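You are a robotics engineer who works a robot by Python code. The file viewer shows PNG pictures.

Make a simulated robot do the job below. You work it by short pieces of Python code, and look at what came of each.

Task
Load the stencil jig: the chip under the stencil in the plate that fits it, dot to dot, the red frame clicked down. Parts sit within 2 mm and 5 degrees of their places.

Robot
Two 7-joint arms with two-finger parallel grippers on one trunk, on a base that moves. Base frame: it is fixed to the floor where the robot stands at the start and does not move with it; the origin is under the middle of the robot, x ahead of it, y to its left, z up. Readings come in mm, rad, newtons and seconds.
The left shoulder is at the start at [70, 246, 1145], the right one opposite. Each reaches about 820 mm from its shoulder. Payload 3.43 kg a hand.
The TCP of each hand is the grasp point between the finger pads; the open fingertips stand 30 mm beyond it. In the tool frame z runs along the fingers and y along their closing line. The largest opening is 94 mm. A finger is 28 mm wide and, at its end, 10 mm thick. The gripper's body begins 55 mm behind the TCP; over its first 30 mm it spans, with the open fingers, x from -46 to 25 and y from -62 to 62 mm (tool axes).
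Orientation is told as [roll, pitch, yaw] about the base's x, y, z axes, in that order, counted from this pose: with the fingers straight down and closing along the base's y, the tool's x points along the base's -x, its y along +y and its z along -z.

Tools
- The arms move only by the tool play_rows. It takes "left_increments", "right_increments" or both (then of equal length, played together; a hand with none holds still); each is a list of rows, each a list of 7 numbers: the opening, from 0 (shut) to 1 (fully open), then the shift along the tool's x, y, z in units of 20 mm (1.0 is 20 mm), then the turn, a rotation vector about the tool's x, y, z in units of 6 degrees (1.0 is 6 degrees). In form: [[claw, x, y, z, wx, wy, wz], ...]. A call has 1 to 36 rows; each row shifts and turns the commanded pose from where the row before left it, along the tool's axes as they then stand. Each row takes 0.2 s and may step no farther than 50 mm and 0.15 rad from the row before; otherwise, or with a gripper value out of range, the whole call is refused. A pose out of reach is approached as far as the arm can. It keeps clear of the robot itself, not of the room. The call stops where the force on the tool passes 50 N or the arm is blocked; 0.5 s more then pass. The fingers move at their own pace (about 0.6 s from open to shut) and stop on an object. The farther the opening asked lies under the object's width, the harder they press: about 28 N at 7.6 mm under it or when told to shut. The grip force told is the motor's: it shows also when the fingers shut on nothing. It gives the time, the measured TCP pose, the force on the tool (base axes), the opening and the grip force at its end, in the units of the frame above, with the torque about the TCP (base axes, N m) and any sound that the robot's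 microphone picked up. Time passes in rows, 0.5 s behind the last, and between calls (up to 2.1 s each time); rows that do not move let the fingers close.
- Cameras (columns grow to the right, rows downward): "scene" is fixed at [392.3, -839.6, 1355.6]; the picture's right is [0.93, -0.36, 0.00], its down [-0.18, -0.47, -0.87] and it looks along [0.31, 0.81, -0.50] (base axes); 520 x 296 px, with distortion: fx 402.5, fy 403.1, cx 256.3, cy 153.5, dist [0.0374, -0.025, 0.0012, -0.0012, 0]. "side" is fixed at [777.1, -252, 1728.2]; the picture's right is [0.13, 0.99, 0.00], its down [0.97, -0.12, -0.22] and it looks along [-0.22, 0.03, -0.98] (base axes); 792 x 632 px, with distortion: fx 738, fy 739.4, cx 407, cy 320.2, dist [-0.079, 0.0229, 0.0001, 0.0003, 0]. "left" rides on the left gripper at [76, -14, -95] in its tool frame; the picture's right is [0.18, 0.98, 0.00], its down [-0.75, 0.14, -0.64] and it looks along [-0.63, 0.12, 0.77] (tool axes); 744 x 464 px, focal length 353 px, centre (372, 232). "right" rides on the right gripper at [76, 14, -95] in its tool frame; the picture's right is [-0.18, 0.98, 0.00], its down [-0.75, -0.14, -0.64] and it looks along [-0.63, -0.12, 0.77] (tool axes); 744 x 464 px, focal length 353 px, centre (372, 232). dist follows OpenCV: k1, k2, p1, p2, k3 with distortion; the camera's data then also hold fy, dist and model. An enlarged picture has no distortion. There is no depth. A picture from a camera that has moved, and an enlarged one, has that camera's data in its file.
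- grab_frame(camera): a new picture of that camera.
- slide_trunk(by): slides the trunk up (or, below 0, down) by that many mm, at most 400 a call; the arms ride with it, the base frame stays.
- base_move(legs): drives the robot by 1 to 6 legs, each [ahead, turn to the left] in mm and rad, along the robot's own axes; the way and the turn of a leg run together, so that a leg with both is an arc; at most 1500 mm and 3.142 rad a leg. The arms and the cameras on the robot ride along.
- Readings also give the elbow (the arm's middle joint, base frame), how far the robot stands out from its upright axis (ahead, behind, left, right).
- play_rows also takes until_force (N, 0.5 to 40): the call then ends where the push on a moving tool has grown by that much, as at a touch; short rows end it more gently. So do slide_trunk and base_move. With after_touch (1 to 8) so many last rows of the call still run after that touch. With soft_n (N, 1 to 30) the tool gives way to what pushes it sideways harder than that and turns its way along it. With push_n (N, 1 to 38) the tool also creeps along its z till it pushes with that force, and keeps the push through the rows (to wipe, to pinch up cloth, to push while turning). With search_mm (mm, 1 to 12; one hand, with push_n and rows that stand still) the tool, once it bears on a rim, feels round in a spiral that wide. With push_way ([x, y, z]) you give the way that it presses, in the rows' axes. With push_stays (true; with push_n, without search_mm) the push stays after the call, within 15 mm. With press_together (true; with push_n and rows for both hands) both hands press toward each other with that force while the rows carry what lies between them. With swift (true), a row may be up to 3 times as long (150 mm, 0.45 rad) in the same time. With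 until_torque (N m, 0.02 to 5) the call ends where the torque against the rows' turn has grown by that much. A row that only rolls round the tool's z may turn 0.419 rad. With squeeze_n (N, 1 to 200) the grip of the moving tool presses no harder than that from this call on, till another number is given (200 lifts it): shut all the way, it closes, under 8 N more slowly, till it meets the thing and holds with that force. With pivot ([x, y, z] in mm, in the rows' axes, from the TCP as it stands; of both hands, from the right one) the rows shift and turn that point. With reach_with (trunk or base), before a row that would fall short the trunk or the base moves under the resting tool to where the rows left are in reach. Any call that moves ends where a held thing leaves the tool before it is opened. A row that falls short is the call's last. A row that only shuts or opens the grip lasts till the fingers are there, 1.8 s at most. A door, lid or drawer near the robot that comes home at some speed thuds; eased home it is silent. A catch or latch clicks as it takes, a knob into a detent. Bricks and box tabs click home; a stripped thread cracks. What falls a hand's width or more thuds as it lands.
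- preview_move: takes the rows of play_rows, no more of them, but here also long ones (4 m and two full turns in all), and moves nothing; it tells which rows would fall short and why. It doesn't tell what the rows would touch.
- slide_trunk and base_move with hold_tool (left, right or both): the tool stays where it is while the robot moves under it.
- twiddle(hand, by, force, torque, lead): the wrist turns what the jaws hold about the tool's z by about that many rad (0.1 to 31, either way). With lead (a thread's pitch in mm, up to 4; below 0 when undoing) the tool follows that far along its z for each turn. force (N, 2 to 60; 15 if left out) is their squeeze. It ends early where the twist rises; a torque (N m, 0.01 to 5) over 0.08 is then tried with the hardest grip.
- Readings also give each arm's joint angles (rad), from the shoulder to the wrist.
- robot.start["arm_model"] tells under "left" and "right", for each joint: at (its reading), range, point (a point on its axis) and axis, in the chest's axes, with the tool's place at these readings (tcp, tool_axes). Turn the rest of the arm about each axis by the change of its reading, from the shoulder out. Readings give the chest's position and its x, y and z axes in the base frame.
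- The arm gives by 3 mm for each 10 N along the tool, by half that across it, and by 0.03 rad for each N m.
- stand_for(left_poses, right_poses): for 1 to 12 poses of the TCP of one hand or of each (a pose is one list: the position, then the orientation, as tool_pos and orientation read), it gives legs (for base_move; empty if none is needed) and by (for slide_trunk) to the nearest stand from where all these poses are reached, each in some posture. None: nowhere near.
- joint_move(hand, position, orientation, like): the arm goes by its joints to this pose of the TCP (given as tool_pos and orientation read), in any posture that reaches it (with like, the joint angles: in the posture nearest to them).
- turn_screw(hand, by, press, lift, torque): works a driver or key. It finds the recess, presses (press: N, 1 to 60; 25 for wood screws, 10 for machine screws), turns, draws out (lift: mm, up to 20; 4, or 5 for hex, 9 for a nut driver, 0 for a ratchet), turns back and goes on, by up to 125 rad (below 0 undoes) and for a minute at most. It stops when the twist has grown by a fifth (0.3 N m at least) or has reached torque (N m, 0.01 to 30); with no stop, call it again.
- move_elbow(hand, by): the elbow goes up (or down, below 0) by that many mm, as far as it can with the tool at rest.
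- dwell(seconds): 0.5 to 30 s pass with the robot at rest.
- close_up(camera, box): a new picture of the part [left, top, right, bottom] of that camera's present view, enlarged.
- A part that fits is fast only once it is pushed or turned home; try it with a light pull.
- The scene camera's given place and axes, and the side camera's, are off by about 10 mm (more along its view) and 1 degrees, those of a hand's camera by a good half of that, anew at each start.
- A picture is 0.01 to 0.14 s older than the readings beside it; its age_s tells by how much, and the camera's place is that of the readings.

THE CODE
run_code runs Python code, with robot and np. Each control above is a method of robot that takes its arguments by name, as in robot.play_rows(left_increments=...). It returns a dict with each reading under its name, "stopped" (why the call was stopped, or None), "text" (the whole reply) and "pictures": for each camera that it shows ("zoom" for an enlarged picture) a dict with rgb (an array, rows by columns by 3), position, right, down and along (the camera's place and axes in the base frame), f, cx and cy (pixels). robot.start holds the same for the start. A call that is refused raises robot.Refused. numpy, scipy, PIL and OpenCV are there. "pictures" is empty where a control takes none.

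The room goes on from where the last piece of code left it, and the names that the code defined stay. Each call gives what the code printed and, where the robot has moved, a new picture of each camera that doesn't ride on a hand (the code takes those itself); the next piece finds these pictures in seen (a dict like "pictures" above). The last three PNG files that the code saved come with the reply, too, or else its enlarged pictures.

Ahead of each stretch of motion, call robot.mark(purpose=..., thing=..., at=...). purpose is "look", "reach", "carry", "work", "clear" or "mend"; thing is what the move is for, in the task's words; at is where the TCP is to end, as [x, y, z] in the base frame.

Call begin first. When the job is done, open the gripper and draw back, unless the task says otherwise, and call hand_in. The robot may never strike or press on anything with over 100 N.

Request:
begin()

```text
The code runs in /workdir/runs/start0.
t: 0.0
left_tool_pos: [585.3, 33.7, 1156.2]
left_orientation: [0.001, 0.0, 0.0]
left_wrist_force: [-0.5, -0.2, 0.0]
left_torque: [0.01, 0.02, 0.02]
left_width: 94.2
left_finger_force: 0.1
left_joint angles: [2.37, -0.168, 0.499, 0.85, 0.36, -1.861, 1.075]
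left_elbow: [285.4, 183.6, 1329.7]
right_tool_pos: [374.2, -380.0, 1087.4]
right_orientation: [0.0, 0.0, -0.002]
right_wrist_force: [0.6, 0.9, 0.4]
right_torque: [0.0, 0.0, -0.02]
right_width: 94.0
right_finger_force: 0.1
right_joint angles: [2.96, -0.304, -0.59, 2.128, 0.754, -1.253, -0.422]
right_elbow: [146.0, -176.4, 1416.3]
trunk travel left (down, up): [-725.0, 115.0]
robot x, y, heading: [1.9, 0.2, 0.001]
stands out: [645.0, 272.0, 309.0, 442.0]
chest position: [-0.8, 0.5, 1144.4]
chest axes: [[1.0, 0.0, -0.0001], [0.0, 1.0, 0.0001], [0.0001, -0.0001, 1.0]]
at 0 s; pictures: scene, side
```

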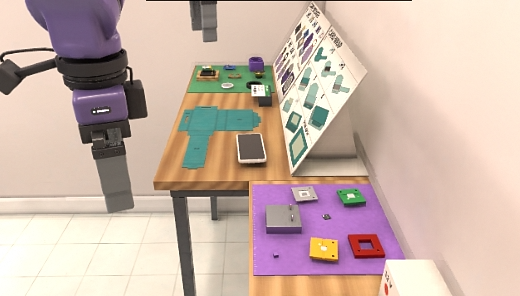

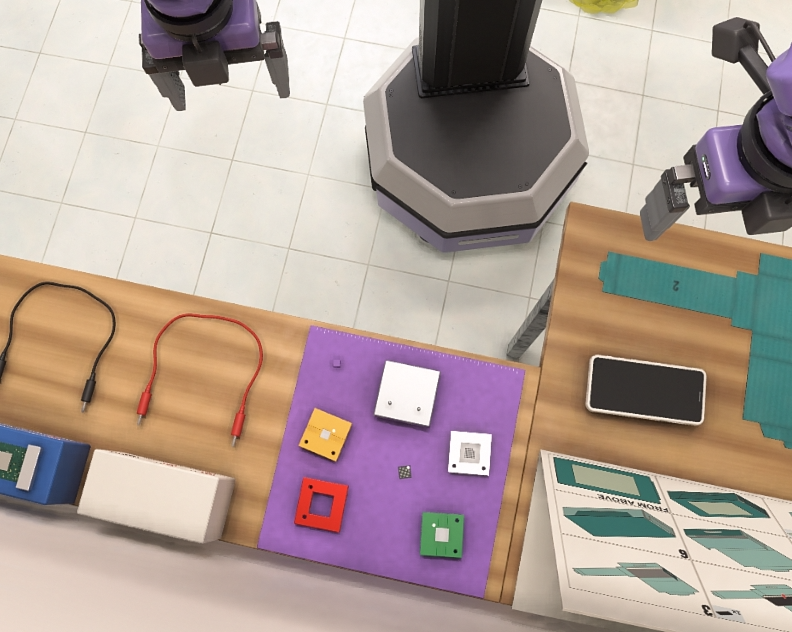

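```python
from PIL import Image
print(robot.start.keys())
for k,v in robot.start['pictures'].items():
    print(k,{a:b for a,b in v.items() if a!='rgb'})
r=robot.close_up(camera='side',box=[260,320,530,600])
z=r['pictures']['zoom'];print({a:b for a,b in z.items() if a!='rgb'},z['rgb'].shape)
Image.fromarray(z['rgb']).save('a.png')
r=robot.close_up(camera='scene',box=[245,175,415,285])
z=r['pictures']['zoom'];print({a:b for a,b in z.items() if a!='rgb'},z['rgb'].shape)
Image.fromarray(z['rgb']).save('b.png')
print(r['text'])
```

```text
dict_keys(['stopped', 'text', 't', 'left_tool_pos', 'left_orientation', 'left_wrist_force', 'left_torque', 'left_width', 'left_finger_force', 'left_joint angles', 'left_elbow', 'right_tool_pos', 'right_orientation', 'right_wrist_force', 'right_torque', 'right_width', 'right_finger_force', 'right_joint angles', 'right_elbow', 'trunk travel left (down, up)', 'robot x, y, heading', 'stands out', 'chest position', 'chest axes', 'pictures', 'arm_model'])
scene {'position': array([ 392.3, -839.6, 1355.6]), 'right': array([ 0.9341, -0.3571,  0.    ]), 'down': array([-0.1781, -0.4658, -0.8668]), 'along': array([ 0.3095,  0.8096, -0.4987]), 'f': 402.5, 'cx': 256.3, 'cy': 153.5, 'fy': 403.1, 'dist': array([ 0.0374, -0.025 ,  0.0012, -0.0012,  0.    ]), 'model': 'radial', 'age_s': 0.088}
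right {'position': array([ 297.4, -365.1, 1183.9]), 'right': array([ 1.841e-01,  9.829e-01, -9.000e-04]), 'down': array([ 0.7535, -0.1406,  0.6423]), 'along': array([ 0.6312, -0.1188, -0.7665]), 'f': 353.1, 'cx': 372.0, 'cy': 232.0, 'age_s': 0.043}
left {'position': array([ 509.8,   19.1, 1252.8]), 'right': array([-1.846e-01,  9.828e-01, -3.000e-04]), 'down': array([0.7537, 0.1417, 0.6418]), 'along': array([ 0.6308,  0.1182, -0.7669]), 'f': 353.1, 'cx': 372.0, 'cy': 232.0, 'age_s': 0.049}
side {'position': array([ 777.1, -252. , 1728.2]), 'right': array([0.1261, 0.992 , 0.    ]), 'down': array([ 0.9681, -0.1231, -0.2182]), 'along': array([-0.2165,  0.0275, -0.9759]), 'f': 738.0, 'cx': 407.0, 'cy': 320.2, 'fy': 739.4, 'dist': array([-0.079 ,  0.0229,  0.0001,  0.0003,  0.    ]), 'model': 'radial', 'age_s': 0.058}
{'position': array([ 777.1, -252. , 1728.2]), 'right': array([0.1261, 0.992 , 0.    ]), 'down': array([ 0.9681, -0.1231, -0.2182]), 'along': array([-0.2165,  0.0275, -0.9759]), 'f': 1646.6, 'cx': 423.4, 'cy': 0.3, 'age_s': 0.058} (632, 792, 3)
{'position': array([ 392.3, -839.6, 1355.6]), 'right': array([ 0.9341, -0.3571,  0.    ]), 'down': array([-0.1781, -0.4658, -0.8668]), 'along': array([ 0.3095,  0.8096, -0.4987]), 'f': 1086.6, 'cx': 61.7, 'cy': -57.6, 'age_s': 0.088} (295, 520, 3)
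2.70 times; it has an f, cx and cy of its own
at 0 s; pictures: a.png, b.png
```

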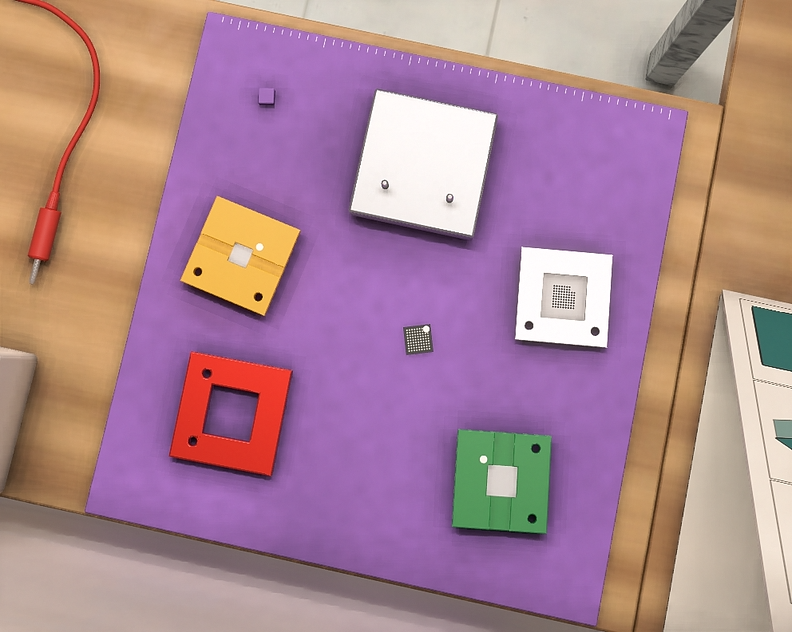

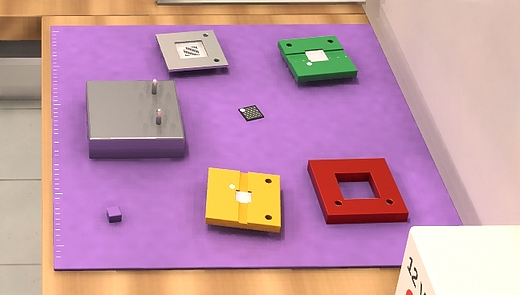

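```python
def zoom(cam,box,name=None):
    r=robot.close_up(camera=cam,box=box)
    z=r['pictures']['zoom']
    if name: Image.fromarray(z['rgb']).save(name)
    return z
Z={}
Z['s1']=zoom('side',[295,345,455,472],'a.png')
Z['s2']=zoom('side',[385,420,517,525],'b.png')
Z['s3']=zoom('side',[380,455,512,560],'c.png')
```

```text
at 0 s; pictures: a.png, b.png, c.png
```

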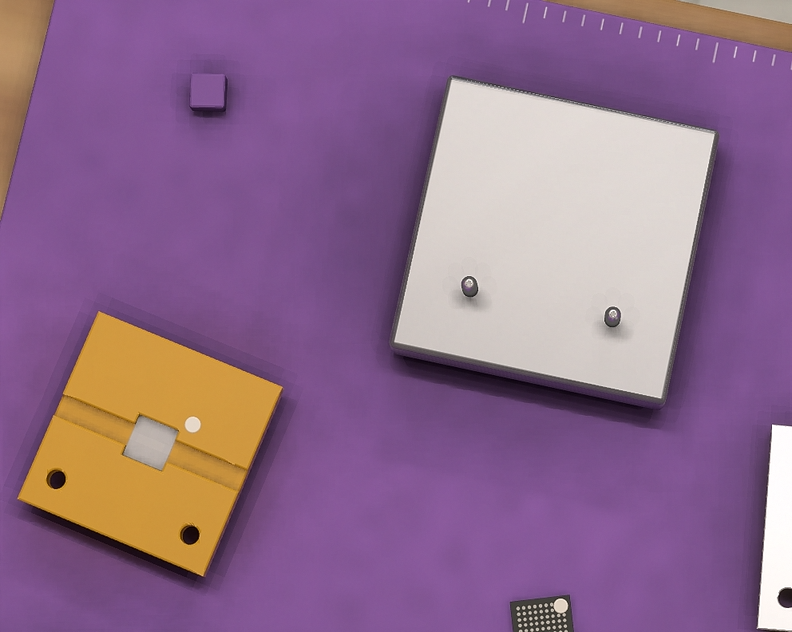

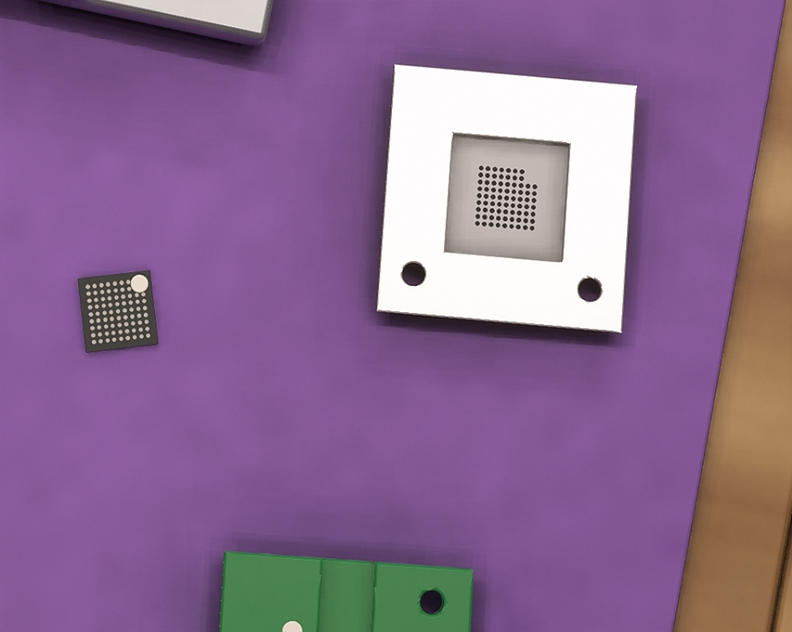

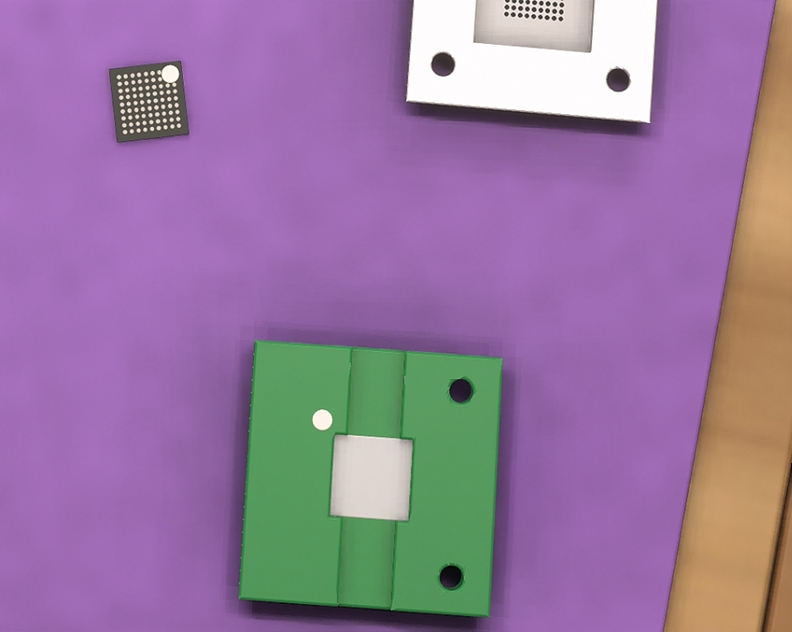

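```python
Z['c1']=zoom('scene',[258,192,344,241],'a.png')
Z['c2']=zoom('scene',[286,178,372,227],'b.png')
Z['c3']=zoom('scene',[302,222,388,271],'c.png')
```

```text
at 0 s; pictures: a.png, b.png, c.png
```

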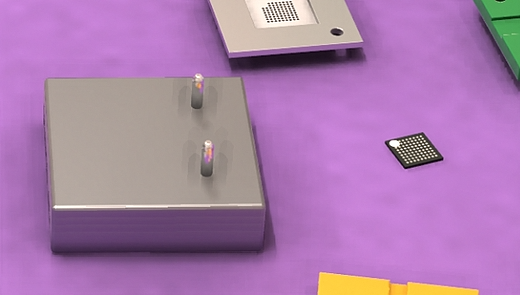

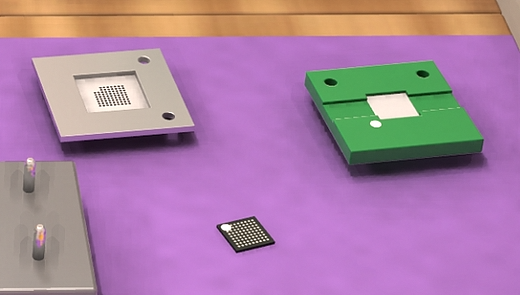

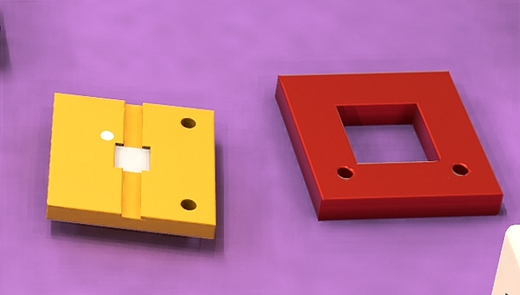

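```python
for c,n in (('right','a.png'),('left','b.png')):
    r=robot.grab_frame(camera=c)
    Image.fromarray(r['pictures'][c]['rgb']).save(n)
Z['s4']=zoom('side',[275,450,407,555],'c.png')
print(robot.start['arm_model'])
```

```text
{'left': {'at': [2.37086, -0.16808, 0.49951, 0.84928, 0.36024, -1.86035, 1.07547], 'range': [[-1.15192, 2.96706], [-0.40143, 2.56563], [-2.56563, 2.56563], [0.03491, 2.51327], [-2.86234, 2.86234], [-2.86234, 2.86234], [-3.00197, 3.00197]], 'point': [[69.8, 177.2, 0.1], [69.8, 246.4, 0.1], [129.5, 231.9, 61.5], [285.7, 183.9, 185.0], [384.4, 139.7, 210.2], [585.6, 33.9, 202.2], [585.7, 33.9, 147.2]], 'axis': [[0.0, -1.0, 0.0001], [-0.7175, 0.0001, 0.6965], [-0.6867, 0.1673, -0.7074], [0.446, 0.8654, -0.2283], [-0.8846, 0.4651, 0.0349], [-0.7622, -0.4118, 0.4994], [-0.0011, 0.0003, 1.0]], 'slides': [False, False, False, False, False, False, False], 'tcp': [585.8, 33.9, 12.2], 'tool_axes': [[-1.0, -0.0004, -0.0011], [-0.0004, 1.0, -0.0003], [0.0011, -0.0003, -1.0]]}, 'right': {'at': [2.96008, -0.30439, -0.58975, 2.12756, 0.75346, -1.25297, -0.42254], 'range': [[-1.15192, 2.96706], [-0.40143, 2.56563], [-2.56563, 2.56563], [0.03491, 2.51327], [-2.86234, 2.86234], [-2.86234, 2.86234], [-3.00197, 3.00197]], 'point': [[69.8, -177.0, 0.1], [69.8, -246.2, 0.1], [84.8, -220.1, 81.6], [144.8, -175.1, 272.2], [229.7, -241.0, 244.3], [372.7, -379.5, 134.2], [372.7, -379.5, 79.2]], 'axis': [[0.0, -1.0, 0.0001], [0.9836, 0.0, -0.1804], [0.1721, 0.2998, 0.9383], [0.502, 0.7929, -0.3454], [0.6286, -0.6089, -0.4839], [-0.3546, -0.79, -0.5002], [0.0007, -0.0003, -1.0]], 'slides': [False, False, False, False, False, False, False], 'tcp': [372.8, -379.6, -55.8], 'tool_axes': [[-1.0, -0.0003, -0.0007], [-0.0003, 1.0, -0.0003], [0.0007, -0.0003, -1.0]]}}
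at 0 s; pictures: a.png, b.png, c.png
```

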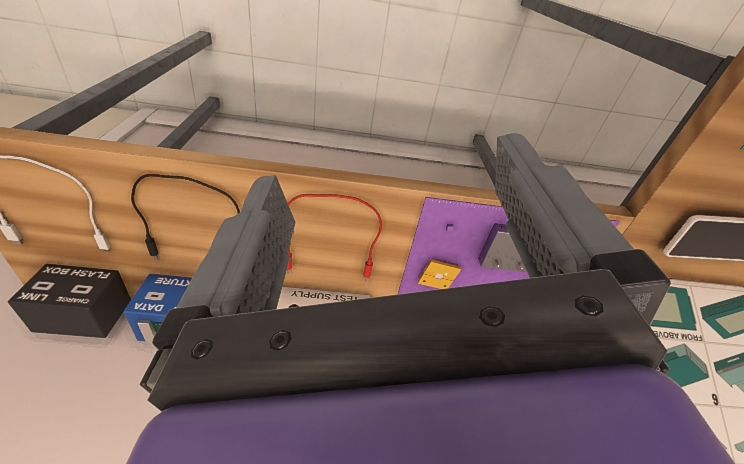

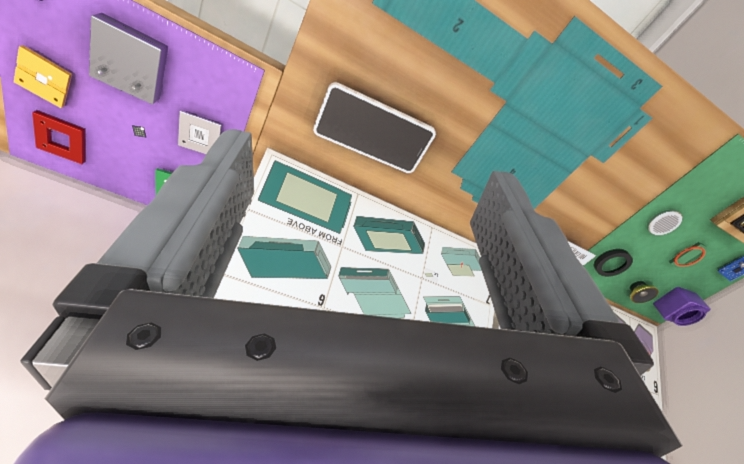

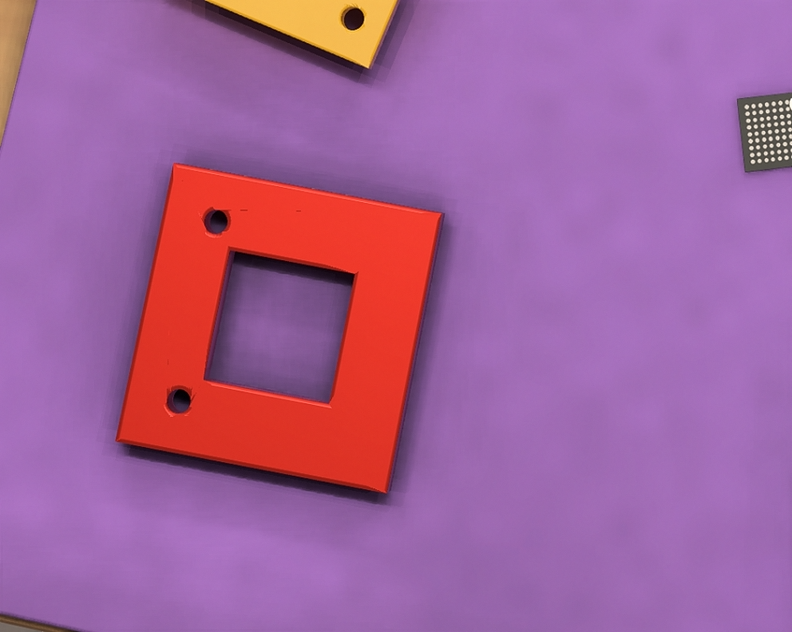

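```python
Z['l1']=zoom('left',[0,0,260,200],'a.png')
Z['r1']=zoom('right',[395,190,555,295],'b.png')
Z['c0']=zoom('scene',[245,175,415,285])
for k in Z: print(k,Z[k]['f'],Z[k]['cx'],Z[k]['cy'],Z[k]['rgb'].shape)
```

```text
s1 3636.5 554.5 -120.3 (632, 792, 3)
s2 4393.6 131.8 -594.2 (632, 792, 3)
s3 4372.4 162.8 -799.5 (632, 792, 3)
c1 2433.0 -10.1 -231.9 (295, 520, 3)
c2 2428.9 -177.8 -147.0 (295, 520, 3)
c3 2437.1 -275.3 -412.2 (295, 520, 3)
s4 4365.4 790.4 -768.3 (632, 792, 3)
l1 819.3 863.0 538.2 (464, 744, 3)
r1 1560.5 -83.2 185.6 (464, 744, 3)
c0 1086.6 61.7 -57.6 (295, 520, 3)
at 0 s; pictures: a.png, b.png
```

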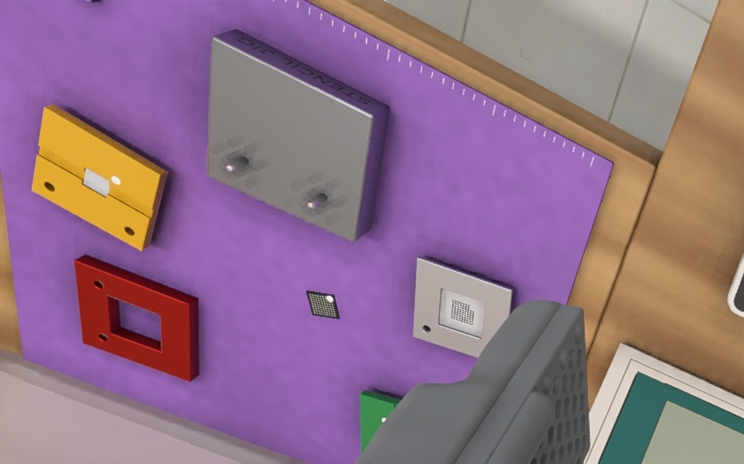

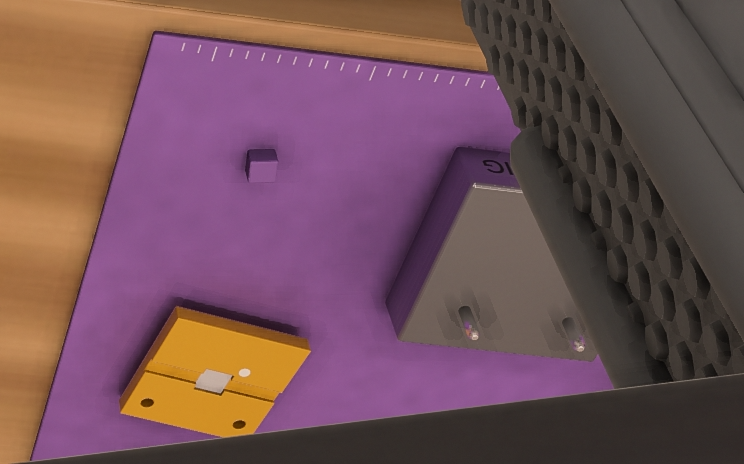

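```python
def ray(c,u,v):
    d=c['along']+c['right']*(u-c['cx'])/c['f']+c['down']*(v-c['cy'])/c['f']
    return np.array(c['position'],float),d/np.linalg.norm(d)
def proj(c,p):
    q=np.array(p,float)-c['position']
    return np.array([c['cx']+c['f']*(q@c['right'])/(q@c['along']),c['cy']+c['f']*(q@c['down'])/(q@c['along'])])
def tri(obs):
    A=np.zeros((3,3));b=np.zeros(3);R=[]
    for c,u,v in obs:
        o,d=ray(c,u,v);M=np.eye(3)-np.outer(d,d);A+=M;b+=M@o;R.append((o,M))
    p=np.linalg.solve(A,b)
    return p,[round(float(np.linalg.norm(M@(p-o))),1) for o,M in R]
def onz(c,u,v,z):
    o,d=ray(c,u,v);return o+d*(z-o[2])/d[2]
P={
'Yfl':[('s1',99,312),('c3',54,93),('l1',48,105),('r1',178,307)],
}
# side image: right=+y, down=+x.  scene: right=+x, up=+y
P={
'Y x-y-':[('s1',99,312),('c3',47,205),('l1',46,106),('r1',178,307)],
'Y x-y+':[('s1',283,387),('c3',54,93),('l1',164,172),('r1',311,351)],
'Y x+y-':[('s1',18,497),('c3',216,224),('l1',32,189),('r1',121,411)],
'Y x+y+':[('s1',204,575),('c3',214,110),('l1',143,249)],
'Ydot':[('s1',193,424),('c3',107,135),('l1',115.5,180.5),('r1',244.5,372.5)],
'Yh-':[('s1',56,479),('c3',188,205),('l1',49.5,186.5),('r1',147,402.5)],
'Yh+':[('s1',190,534.5),('c3',188,123),('l1',129,231),('r1',239,424)],
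'B x-y-':[('s1',451,77),('c1',53,208),('l1',213,39),('r1',474,184)],
'B x-y+':[('s1',718,131),('c1',45,78),('l1',373,115)],
'B x+y-':[('s1',392,344),('c1',264,207),('l1',207,175),('r1',399,340)],
'B x+y+':[('s1',665,401),('c1',241,77),('l1',355,240)],
'pin-':[('s1',468.5,283),('c1',208,142),('l1',229,167),('r1',474,336)],
'pin+':[('s1',613,313),('c1',199,75),('l1',310,205),('r1',580,348)],
'chipdot':[('s2',139.5,283),('c1',394.5,143.5),('l1',329.5,299)],
'R x-y-':[('s4',174,164),('c3',320,200),('l1',76,263)],
'R x-y+':[('s4',444,212),('c3',277,75),('l1',191,303)],
'R x+y-':[('s4',117,440),('c3',503,196),('l1',83,342)],
'R x+y+':[('s4',387,492),('c3',450,71),('l1',192,380)],
'S x-y-':[('s2',395,65),('c2',60,136),('l1',417,259)],
'S x+y-':[('s2',377,310),('c2',195,126),('l1',414,338)],
'S x-y+':[('s2',637,86),('c2',32,57),('l1',511,290)],
'S x+y+':[('s2',621,332),('c2',160,48)],
'G x-y-':[('s3',255,341),('c2',350,151),('l1',361,393)],
'G x-y+':[('s3',502,359),('c2',305,71)],
'G x+y-':[('s3',240,598),('c2',484,139)],
'G x+y+':[('s3',489,615),('c2',435,61)],
'Gdot':[('s3',322,419.5),('c2',375.5,124)],
}
for k,o in P.items():
    p,e=tri([(Z[c],u,v) for c,u,v in o]);print(k,p.round(1),e)
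```

```text
Y x-y- [ 675.5 -352.1  813.9] [5.5, 9.2, 0.6, 6.6]
Y x-y+ [ 700.  -308.4  815.1] [5.5, 9.7, 2.6, 4.4]
Y x+y- [ 719.7 -376.7  814.6] [6.6, 9.7, 0.6, 6.3]
Y x+y+ [ 744.6 -335.2  815.7] [6.6, 9.0, 3.7]
Ydot [ 706.8 -331.9  815.9] [5.9, 9.4, 0.7, 5.5]
Yh- [ 716.3 -366.9  815. ] [6.3, 9.1, 0.4, 5.9]
Yh+ [ 733.9 -335.5  815.2] [6.1, 9.8, 0.8, 5.8]
B x-y- [ 628.3 -258.2  824.1] [4.5, 8.3, 0.7, 4.2]
B x-y+ [ 650.8 -194.5  826.6] [4.6, 8.7, 4.7]
B x+y- [ 693.4 -280.7  822.7] [5.2, 9.8, 1.6, 4.9]
B x+y+ [ 716.3 -216.9  824.4] [5.5, 9.7, 4.9]
pin- [ 682.  -259.8  836.5] [4.9, 10.1, 1.9, 4.8]
pin+ [ 693.9 -225.9  836.7] [5.0, 10.8, 2.2, 4.8]
chipdot [ 762.6 -248.8  805.3] [6.4, 9.5, 4.1]
R x-y- [ 759.5 -377.5  811.1] [7.2, 7.3, 3.0]
R x-y+ [ 775.7 -323.7  811.1] [6.8, 9.3, 3.8]
R x+y- [ 812.9 -395.3  809.5] [7.7, 8.9, 3.2]
R x+y+ [ 830.  -341.5  809.7] [7.6, 10.4, 4.4]
S x-y- [ 724.8 -190.7  815.4] [5.4, 9.2, 4.6]
S x+y- [ 774.5 -201.2  813.9] [6.6, 10.1, 4.7]
S x-y+ [ 735.1 -141.9  815.9] [5.1, 10.5, 6.1]
S x+y+ [ 785.  -156.9  822.4] [7.7, 7.7]
G x-y- [ 817.8 -238.3  815.8] [6.6, 10.5, 5.2]
G x-y+ [ 827.  -193.6  824.8] [7.8, 7.8]
G x+y- [ 866.4 -252.2  822.9] [8.6, 8.6]
G x+y+ [ 876.2 -204.1  824. ] [9.2, 9.2]
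Gdot [ 834.3 -231.1  823.8] [8.1, 8.1]
at 0 s; pictures: none, as the robot has not moved
```

```python
Z['f1']=zoom('scene',[40,115,215,215],'a.png')
Z['f2']=zoom('side',[130,0,310,130],'b.png')
Z['f3']=zoom('right',[150,110,680,350],'c.png')
```

```text
at 0 s; pictures: a.png, b.png, c.png
```

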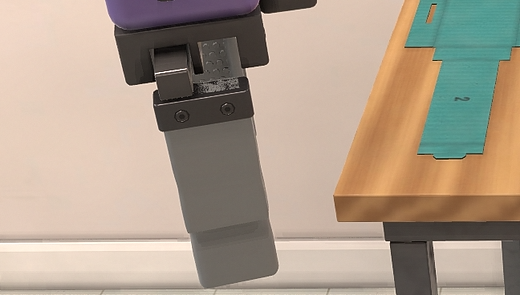

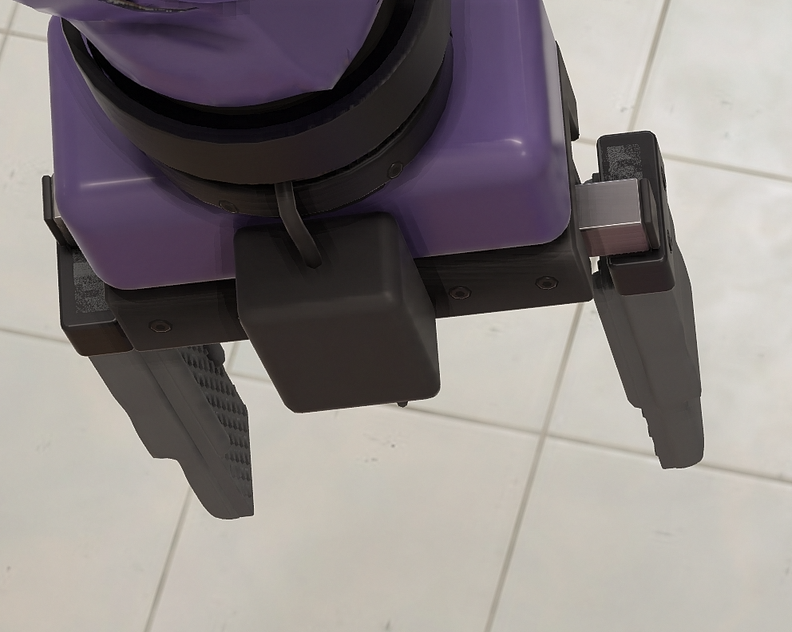

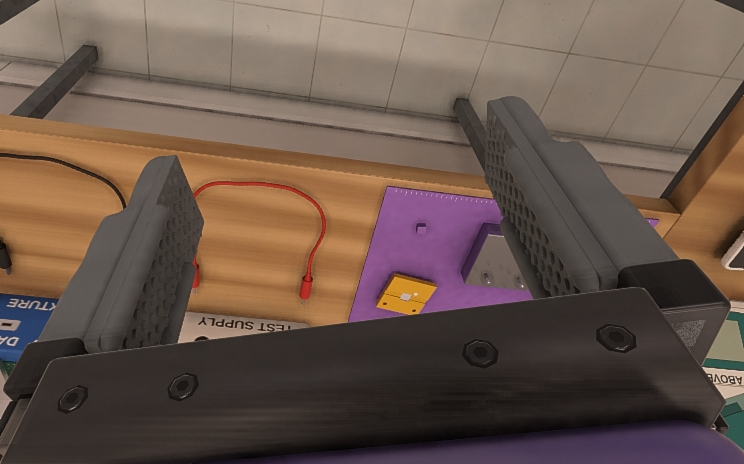

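```python
Z['sw']=zoom('side',[0,0,792,632],'a.png')
Z['cw']=zoom('scene',[0,0,520,296])
Image.fromarray(Z['cw']['rgb']).resize((1040,590),Image.LANCZOS).save('b.png')
Z['r0']=robot.start['pictures']['right'];Z['l0']=robot.start['pictures']['left']
for k in ('sw','cw'): print(k,Z[k]['f'],Z[k]['cx'],Z[k]['cy'],Z[k]['rgb'].shape)
```

```text
sw 712.6 407.6 320.4 (632, 792, 3)
cw 404.4 255.7 153.0 (295, 520, 3)
at 0 s; pictures: a.png, b.png
```

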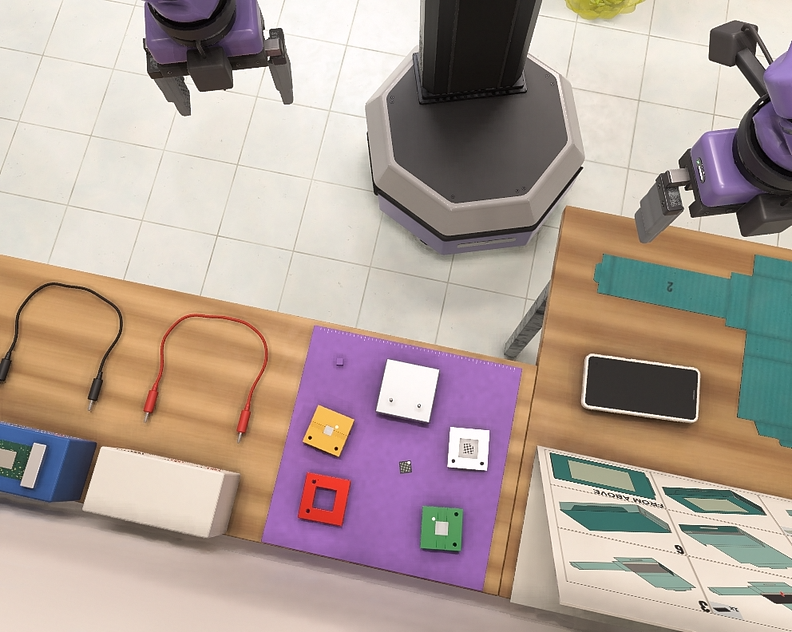

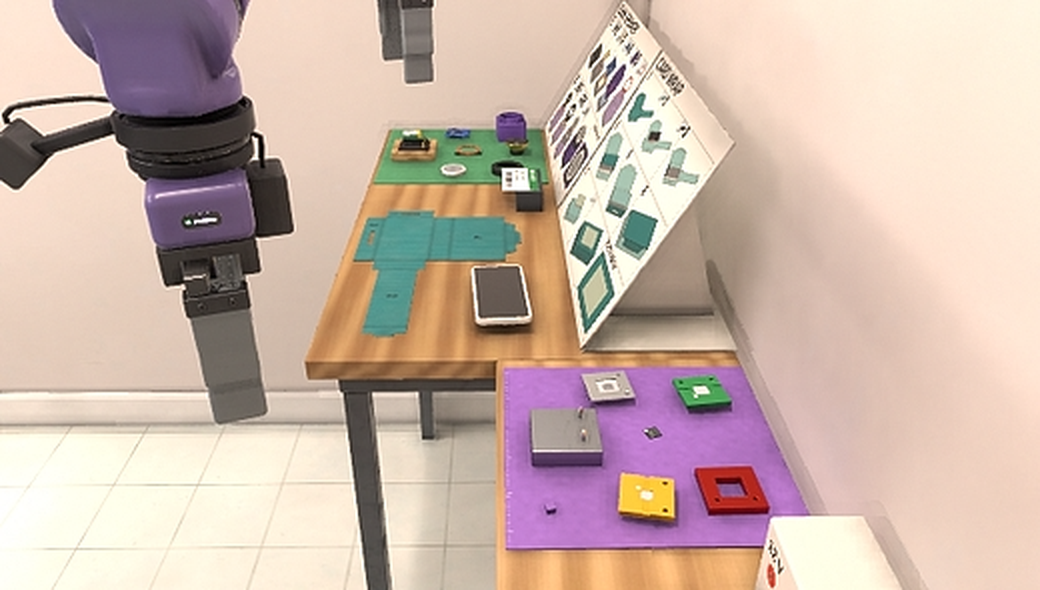

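```python
from scipy.optimize import least_squares
from scipy.spatial.transform import Rotation as Rot
P['matFL']=[('sw',521,368),('cw',505/2,368/2),('l1',612,161)]
P['matFR']=[('sw',315,326),('cw',506/2,547/2),('r1',154,32)]
P['matBR']=[('sw',263,541),('l1',22,358)]
P['matBL']=[('sw',483,589),('cw',741/2,367/2)]
P['tabC']=[('sw',565,207),('cw',305/2,361/2)]
P['boardLow']=[('sw',538,446),('cw',582/2,349/2),('l1',621,344)]
P['boardTop']=[('sw',559,605),('cw',735/2,146/2)]
P['boxTopFL']=[('sw',228,472),('cw',771/2,518/2)]
P['boxTopBL']=[('sw',212,537),('cw',862/2,517/2)]
P['legfoot']=[('sw',508,355),('r0',527,4)]
grp={'s':'side','c':'scene','l':'left','r':'right'}
def adj(c,x):
    R=Rot.from_rotvec(x[3:]).as_matrix()
    d=dict(c);d['position']=np.array(c['position'])+x[:3]
    for k in('right','down','along'): d[k]=R@c[k]
    return d
names=[k for k in P if k!='legfoot']
p0=np.array([tri([(Z[c],u,v) for c,u,v in P[k]])[0] for k in names])
cams=['s','c','l','r']
flat=[['Y x-y-','Y x-y+','Y x+y-','Y x+y+','Ydot','Yh-','Yh+','G x-y-','G x-y+','G x+y-','G x+y+','Gdot'],['B x-y-','B x-y+','B x+y-','B x+y+'],['R x-y-','R x-y+','R x+y-','R x+y+'],['S x-y-','S x-y+','S x+y-','S x+y+'],['matFL','matFR','matBR','matBL']]
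def res(x):
    X=x[:24].reshape(4,6);pts=x[24:].reshape(-1,3);r=[]
    for i,k in enumerate(names):
        for c,u,v in P[k]:
            cc=adj(Z[c],X[cams.index(c[0])]); s=1.5 if c not in('cw','sw') else 1.0
            r+=list((proj(cc,pts[i])-[u,v])/s)
    for j,c in enumerate(cams):
        s=(7,0.011) if c in 'sc' else (3.5,0.006)
        r+=list(X[j,:3]/s[0])+list(X[j,3:]/s[1])
    for g in flat:
        z=np.array([pts[names.index(k),2] for k in g]);r+=list((z-z.mean())/0.3)
    return np.array(r)
s=least_squares(res,np.r_[np.zeros(24),p0.ravel()],loss='soft_l1',x_scale='jac')
X0=s.x[:24].reshape(4,6);PT=dict(zip(names,s.x[24:].reshape(-1,3)))
print(np.c_[X0[:,:3],np.degrees(X0[:,3:])].round(2),np.sqrt(np.mean(s.fun**2)))
for k in names: print(k,PT[k].round(1))
A=lambda k:adj(Z[k],X0[cams.index(k[0])])
print('leg',onz(A('sw'),508,355,0),onz(A('r0'),527,4,0))
for uv in [(480,138),(207,37),(213,100),(300,135),(440,150),(580,170)]: print(uv,onz(A('r0'),*uv,0))
for uv in [(0,255),(538,366),(0,485),(500,595)]: print(uv,onz(A('sw'),*uv,PT['matFL'][2]-2))
for uv in [(605,12),(570,0),(640,0)]: print(uv,onz(A('sw'),*uv,50))
```

```text
[[  2.82  -1.22  -2.43   0.16  -0.12   0.57]
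 [  6.86   7.5  -15.33  -0.29  -0.16   1.33]
 [  0.7    1.74  -0.57   0.2   -0.05  -0.38]
 [ -3.77  -3.67   4.35  -0.21   0.26  -0.14]] 0.6692910429923604
Y x-y- [ 675.4 -353.4  809.5]
Y x-y+ [ 699.6 -309.4  809.7]
Y x+y- [ 719.2 -377.5  809.7]
Y x+y+ [ 743.5 -333.5  809.7]
Ydot [ 706.4 -332.7  809.9]
Yh- [ 715.8 -367.8  809.8]
Yh+ [ 733.2 -336.1  809.8]
B x-y- [ 627.7 -259.1  816.4]
B x-y+ [ 649.2 -193.7  816.4]
B x+y- [ 692.9 -281.3  816.4]
B x+y+ [ 714.7 -215.3  816.3]
pin- [ 681.4 -260.4  829.9]
pin+ [ 693.1 -226.1  830. ]
chipdot [ 760.9 -246.6  798.1]
R x-y- [ 758.3 -375.6  805.1]
R x-y+ [ 774.3 -321.5  805.1]
R x+y- [ 811.6 -392.1  805.1]
R x+y+ [ 828.3 -338.5  805.1]
S x-y- [ 723.1 -188.8  806.5]
S x+y- [ 772.2 -198.9  806.5]
S x-y+ [ 733.2 -139.6  806.5]
S x+y+ [ 782.3 -149.9  806.5]
G x-y- [ 815.9 -235.7  809.7]
G x-y+ [ 825.2 -186.4  809.8]
G x+y- [ 865.2 -244.9  809.7]
G x+y+ [ 874.3 -195.8  809.7]
Gdot [ 832.8 -224.2  809.7]
matFL [656.5 -85.2 796.3]
matFR [ 567.6 -350.   796.2]
matBR [ 835.  -440.5  796.3]
matBL [ 923.6 -173.9  796.3]
tabC [439.6   9.6 794.2]
boardLow [759.6 -80.4 799.8]
boardTop [ 904.1 -130.8 1056.3]
boxTopFL [ 749.3 -458.5  874.9]
boxTopBL [ 819.7 -481.4  874.1]
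leg [515.16163097  31.11230017   0.        ] [515.49056192  31.22711781   0.        ]
(480, 138) [903.91833058 -97.67367841   0.        ]
(207, 37) [ 423.82157151 -904.58008156    0.        ]
(213, 100) [ 601.73204961 -975.14647433    0.        ]
(300, 135) [ 774.28056247 -727.68591598    0.        ]
(440, 150) [ 924.65469475 -241.23260015    0.        ]
(580, 170) [1105.93633476  276.40737398    0.        ]
(0, 255) [ 419.96504329 -768.21045383  794.25924619]
(538, 366) [656.174036   -62.52649274 794.25924619]
(0, 485) [ 728.04907137 -766.19576654  794.25924619]
(500, 595) [ 932.90206573 -153.53891319  794.25924619]
(605, 12) [-364.73200665  415.80683276   50.        ]
(570, 0) [-411.34204144  329.01474901   50.        ]
(640, 0) [-389.95549747  515.43913699   50.        ]
at 0 s; pictures: none, as the robot has not moved
```

```python
AM=robot.start['arm_model']['left']
def fk(q,full=False):
    R=np.eye(3);t=np.zeros(3);pts=[]
    for i in range(7):
        p=np.array(AM['point'][i]);a=np.array(AM['axis'][i]);a/=np.linalg.norm(a)
        pts.append(R@p+t)
        Ri=Rot.from_rotvec(a*(q[i]-AM['at'][i])).as_matrix()
        t=R@(p-Ri@p)+t;R=R@Ri
    T=R@np.array(AM['tcp'])+t;O=R@np.array(AM['tool_axes']).T
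    return (T,O,pts) if full else (T,O)
R0=np.diag([-1.,1,-1])
def Rtool(rpy): return Rot.from_euler('xyz',rpy).as_matrix()@R0
lo=np.array(AM['range'])[:,0];hi=np.array(AM['range'])[:,1]
def ik(p,R,q0):
    def f(q):
        T,O=fk(q);return np.r_[(T-p),200*Rot.from_matrix(O@R.T).as_rotvec(),2*(q-q0),3*((q-(lo+hi)/2)/(hi-lo)*2)**5]
    s=least_squares(f,np.clip(q0,lo+.01,hi-.01),bounds=(lo,hi));return s.x,np.linalg.norm(s.fun[:6])
TH=np.radians(-18.6);U=np.array([np.cos(TH),np.sin(TH),0]);V=np.array([-np.sin(TH),np.cos(TH),0])
poses=[('green',[845,-215.5,834],79.4),('jig',[673,-238,850],-18.6),('chip',[757,-252,826],-1),('sten',[752.7,-169.3,834],-11.6),('red',[793,-357,828],-107.2),('jig',[673,-238,860],-18.6)]
for L,th in [(200,-55),(220,-50),(180,-50)]:
    th=np.radians(th);Rr=L/abs(th);b=np.array([Rr*np.sin(abs(th)),-Rr*(1-np.cos(th)),1144.4])
    Rb=Rot.from_euler('z',th).as_matrix();q=np.array(AM['at'])
    print(L,np.degrees(th),b.round(),'leg dist',np.linalg.norm(b[:2]-[515,31]).round())
    for n,p,y in poses:
        q,e=ik(Rb.T@(np.array(p)-b),Rb.T@Rtool([0,0,np.radians(y)]),q)
        el=Rb@fk(q,True)[2][3]+b
        print('  ',n,q.round(2),round(e,1),'elbow uvz',round(el@U),round(el@V),round(el[2]))
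print(robot.stand_for(left_poses=[list(p)+[0,0,float(np.radians(y))] for n,p,y in poses]))
# hand outline seen by the scene camera
c=A('cw')
for uv in [(293,228),(288,165),(0,150),(50,160),(20,188),(255,125),(113,125)]:
    o,d=ray(c,uv[0]/2,uv[1]/2);p=o+d*(-385-o[1])/d[1];print(uv,(p-[374.2,-380,1087.4]).round())
```

```text
200 -55.0 [ 171.  -89. 1144.] leg dist 365.0
   green [ 2.12  0.22 -0.47  1.51  0.67 -0.79  1.74] 0.0 elbow uvz 641 39 1268
   jig [ 2.46  0.24 -0.14  2.1  -0.17 -0.41  0.74] 0.1 elbow uvz 595 67 1344
   chip [ 2.28  0.33 -0.17  1.77 -0.04 -0.55  0.88] 0.0 elbow uvz 633 73 1300
   sten [ 2.45  0.45 -0.33  1.97 -0.19 -0.45  0.6 ] 0.0 elbow uvz 622 126 1323
   red [ 2.02  0.46  0.23  1.3  -0.33 -0.93 -0.55] 0.1 elbow uvz 665 77 1233
   jig [ 2.47  0.09 -0.2   2.11  0.27 -0.42  0.38] 0.0 elbow uvz 574 33 1352
220 -50.0 [ 193.  -90. 1144.] leg dist 344.0
   green [ 2.12  0.11 -0.38  1.53  0.65 -0.77  1.8 ] 0.0 elbow uvz 643 53 1271
   jig [ 2.44  0.15 -0.01  2.08 -0.2  -0.42  0.84] 0.1 elbow uvz 600 79 1343
   chip [ 2.26  0.24 -0.06  1.77 -0.08 -0.56  0.97] 0.0 elbow uvz 638 87 1299
   sten [ 2.41  0.37 -0.2   1.98 -0.25 -0.44  0.72] 0.0 elbow uvz 629 141 1324
   red [ 1.98  0.36  0.33  1.28 -0.38 -0.96 -0.48] 0.1 elbow uvz 673 93 1228
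   jig [ 2.46  0.02 -0.07  2.09  0.18 -0.43  0.52] 0.1 elbow uvz 579 51 1351
180 -50.0 [ 158.  -74. 1144.] leg dist 372.0
   green [ 2.04  0.17 -0.36  1.32  0.59 -0.88  1.91] 0.0 elbow uvz 619 67 1248
   jig [ 2.38  0.23  0.01  1.94 -0.26 -0.53  0.88] 0.1 elbow uvz 580 98 1328
   chip [ 2.18  0.3  -0.01  1.59 -0.12 -0.68  1.02] 0.0 elbow uvz 614 102 1279
   sten [ 2.35  0.44 -0.14  1.82 -0.29 -0.57  0.78] 0.0 elbow uvz 603 157 1306
   red [ 1.86  0.35  0.4   1.03 -0.31 -1.1  -0.53] 0.1 elbow uvz 640 88 1196
   jig [ 2.4   0.04 -0.1   1.95  0.21 -0.52  0.51] 0.1 elbow uvz 554 55 1338
{'stopped': None, 'text': 'legs: [[0.0, -0.675], [480.2, 0.0], [0.0, 0.675]]\nby: 0.0', 'legs': [[0.0, -0.675], [480.2, 0.0], [0.0, 0.675]], 'by': 0.0, 'pictures': {}}
(293, 228) [50. -5. 55.]
(288, 165) [52. -5. 94.]
(0, 150) [-84.  -5. 118.]
(50, 160) [-63.  -5. 110.]
(20, 188) [-80.  -5.  97.]
(255, 125) [ 38.  -5. 118.]
(113, 125) [-31.  -5. 125.]
at 0 s; pictures: scene, side
```

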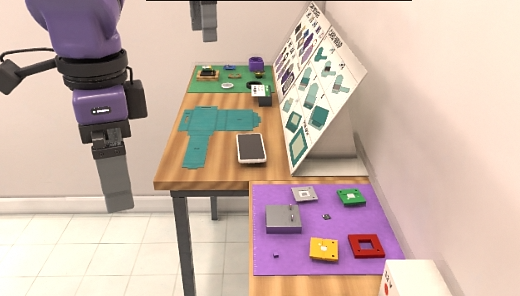

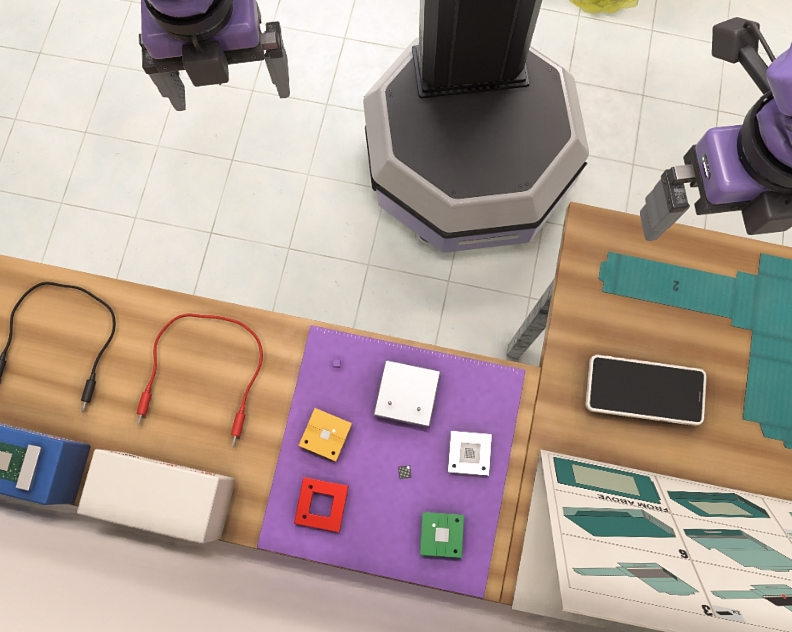

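```python
robot.mark(purpose='reach',thing='green plate',at=[564,-502,1156])
r=robot.base_move(legs=[[185,-0.873]])
print(r['text'])
r=robot.grab_frame(camera='left');Image.fromarray(r['pictures']['left']['rgb']).save('a.png')
print(r['text']); print(r.keys())
```

```text
t: 3.0
left_tool_pos: [570.9, -499.4, 1157.1]
left_orientation: [0.0, 0.0, -0.862]
left_wrist_force: [-0.4, -0.6, -0.4]
left_torque: [0.0, -0.02, -0.01]
left_width: 94.2
left_finger_force: 0.2
left_joint angles: [2.368, -0.169, 0.499, 0.845, 0.361, -1.864, 1.077]
left_elbow: [491.0, -172.8, 1332.5]
right_tool_pos: [118.0, -606.1, 1088.7]
right_orientation: [0.001, -0.001, -0.861]
right_wrist_force: [0.0, 0.3, 0.1]
right_torque: [-0.04, 0.0, 0.02]
right_width: 94.0
right_finger_force: 0.0
right_joint angles: [2.96, -0.304, -0.588, 2.128, 0.752, -1.253, -0.422]
right_elbow: [124.6, -299.0, 1419.1]
trunk travel left (down, up): [-725.0, 115.0]
robot x, y, heading: [165.0, -73.9, -0.862]
stands out: [646.0, 272.0, 309.0, 442.0]
chest position: [163.7, -75.5, 1144.3]
chest axes: [[0.6503, -0.7596, -0.0005], [0.7596, 0.6503, 0.0004], [0.0, -0.0007, 1.0]]
taken
dict_keys(['stopped', 'text', 'taken', 'pictures'])
at 3 s; pictures: scene, side, a.png
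```

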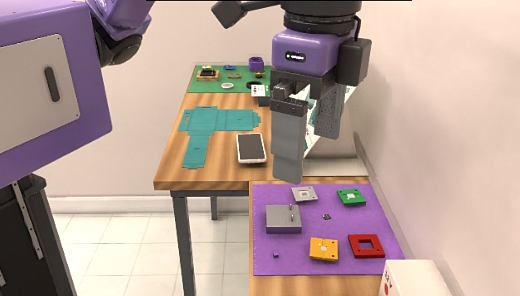

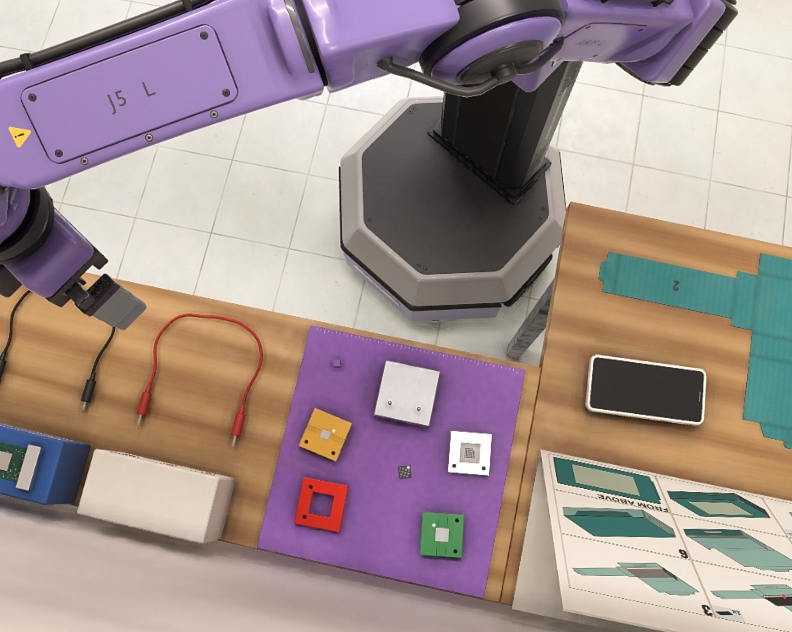

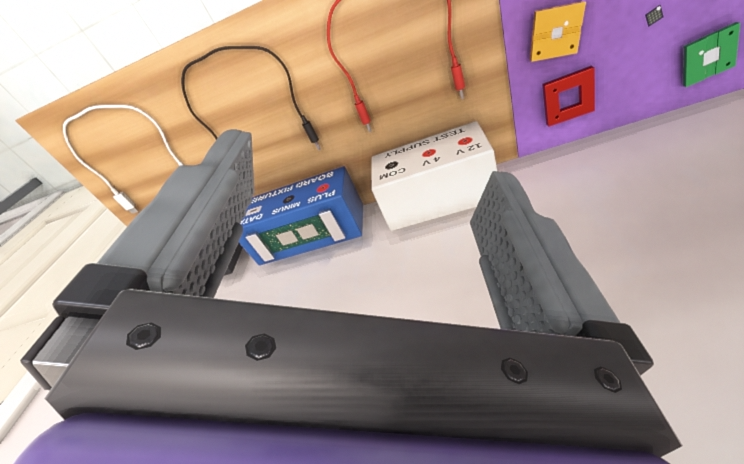

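```python
import pickle
from scipy.spatial.transform import Slerp
from scipy.interpolate import CubicSpline
ST={'p':np.array([570.9,-499.4,1157.1]),'R':Rtool([0,0,-0.862])}
CMD={'p':ST['p'].copy(),'R':ST['R'].copy(),'g':1.0}
def upd(r):
    ST['p']=np.array(r['left_tool_pos'],float);ST['R']=Rtool(r['left_orientation']);ST['r']=r
def show(r):
    print('t',r['t'],'stop',r['stopped'],'pos',r['left_tool_pos'],'rpy deg',np.degrees(r['left_orientation']).round(2),'F',r['left_wrist_force'],'T',r['left_torque'],'w',r['left_width'],'gf',r['left_finger_force'])
    print('   q',r['left_joint angles'],'el',r['left_elbow'],'chest',r['chest position'])
    for l in r['text'].split('\n'):
        if not l.startswith(('t:','left_','right_','trunk tr','robot x','stands out','chest ')): print('   |',l)
def camtool(c):
    return ST['R'].T@(c['position']-ST['p']),ST['R'].T@np.c_[c['right'],c['down'],c['along']]
def Ry(deg,roll=0,pitch=0): return Rtool(np.radians([roll,pitch,deg]))
def torows(seq,p=None,R=None):
    p=CMD['p'] if p is None else p;R=CMD['R'] if R is None else R;rows=[]
    for g,pn,Rn in seq:
        rows.append([float(g)]+list(map(float,R.T@(pn-p)/20))+list(map(float,Rot.from_matrix(R.T@Rn).as_rotvec()/np.radians(6))))
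        p,R=pn,Rn
    return rows
def ease(n):
    t=np.arange(1,n+1)/n;return 0.35*t+0.65*(1-np.cos(np.pi*t))/2
def bez(ctrl,s):
    c=np.array(ctrl,float)
    while len(c)>1: c=c[:-1]*(1-s)+c[1:]*s
    return c[0]
def path(p1,R1,g1,n,via=(),rs=(0,1),gs=(0,1),start=None):
    p0,Ra,g0=start or (CMD['p'],CMD['R'],CMD['g'])
    rv=Rot.from_matrix(R1@Ra.T).as_rotvec();seq=[]
    for s in ease(n):
        a=np.clip((s-rs[0])/(rs[1]-rs[0]),0,1);b=np.clip((s-gs[0])/(gs[1]-gs[0]),0,1)
        seq.append((g0+(g1-g0)*b,bez([p0,*via,p1],s),Rot.from_rotvec(rv*a).as_matrix()@Ra))
    return seq
def lim(rows):
    a=np.array(rows);return np.linalg.norm(a[:,1:4],axis=1).max()*20,np.linalg.norm(a[:,4:],axis=1).max()*np.radians(6)
def play(seq,**k):
    r=robot.play_rows(left_increments=torows(seq),**k);upd(r)
    CMD['g'],CMD['p'],CMD['R']=seq[-1]
    show(r);print('   meas-cmd',(ST['p']-CMD['p']).round(2),np.degrees(Rot.from_matrix(ST['R']@CMD['R'].T).as_rotvec()).round(2))
    return r
def shot(key,box=None,name=None):
    z=robot.grab_frame(camera='left')['pictures']['left'] if box is None else zoom('left',box)
    z=dict(z);z['tp']=ST['p'].copy();z['tR']=ST['R'].copy();Z[key]=z
    if name: Image.fromarray(z['rgb']).save(name)
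    return z
z=shot('lA');print(camtool(z))
shot('lA1',[500,0,744,152],'a.png')
s1=path(np.array([745,-290,965.]),Ry(25),0.85,13)
s2=path(np.array([845,-215.5,880.]),Ry(79.4),0.74,10,start=(s1[-1][1],s1[-1][2],s1[-1][0]))
rows=torows(s1+s2);print(lim(rows))
print(robot.preview_move(left_increments=rows)['text'])
```

```text
(array([ 75.54834569, -13.59953908, -95.5       ]), array([[ 1.83464453e-01, -7.53054660e-01, -6.31938427e-01],
       [ 9.83105815e-01,  1.40844200e-01,  1.17577311e-01],
       [ 5.00000000e-04, -6.42700000e-01,  7.66000000e-01]]))
(np.float64(35.08281747181891), np.float64(0.13667793420466876))
every row is in reach
at 3 s; pictures: scene, side, a.png
```

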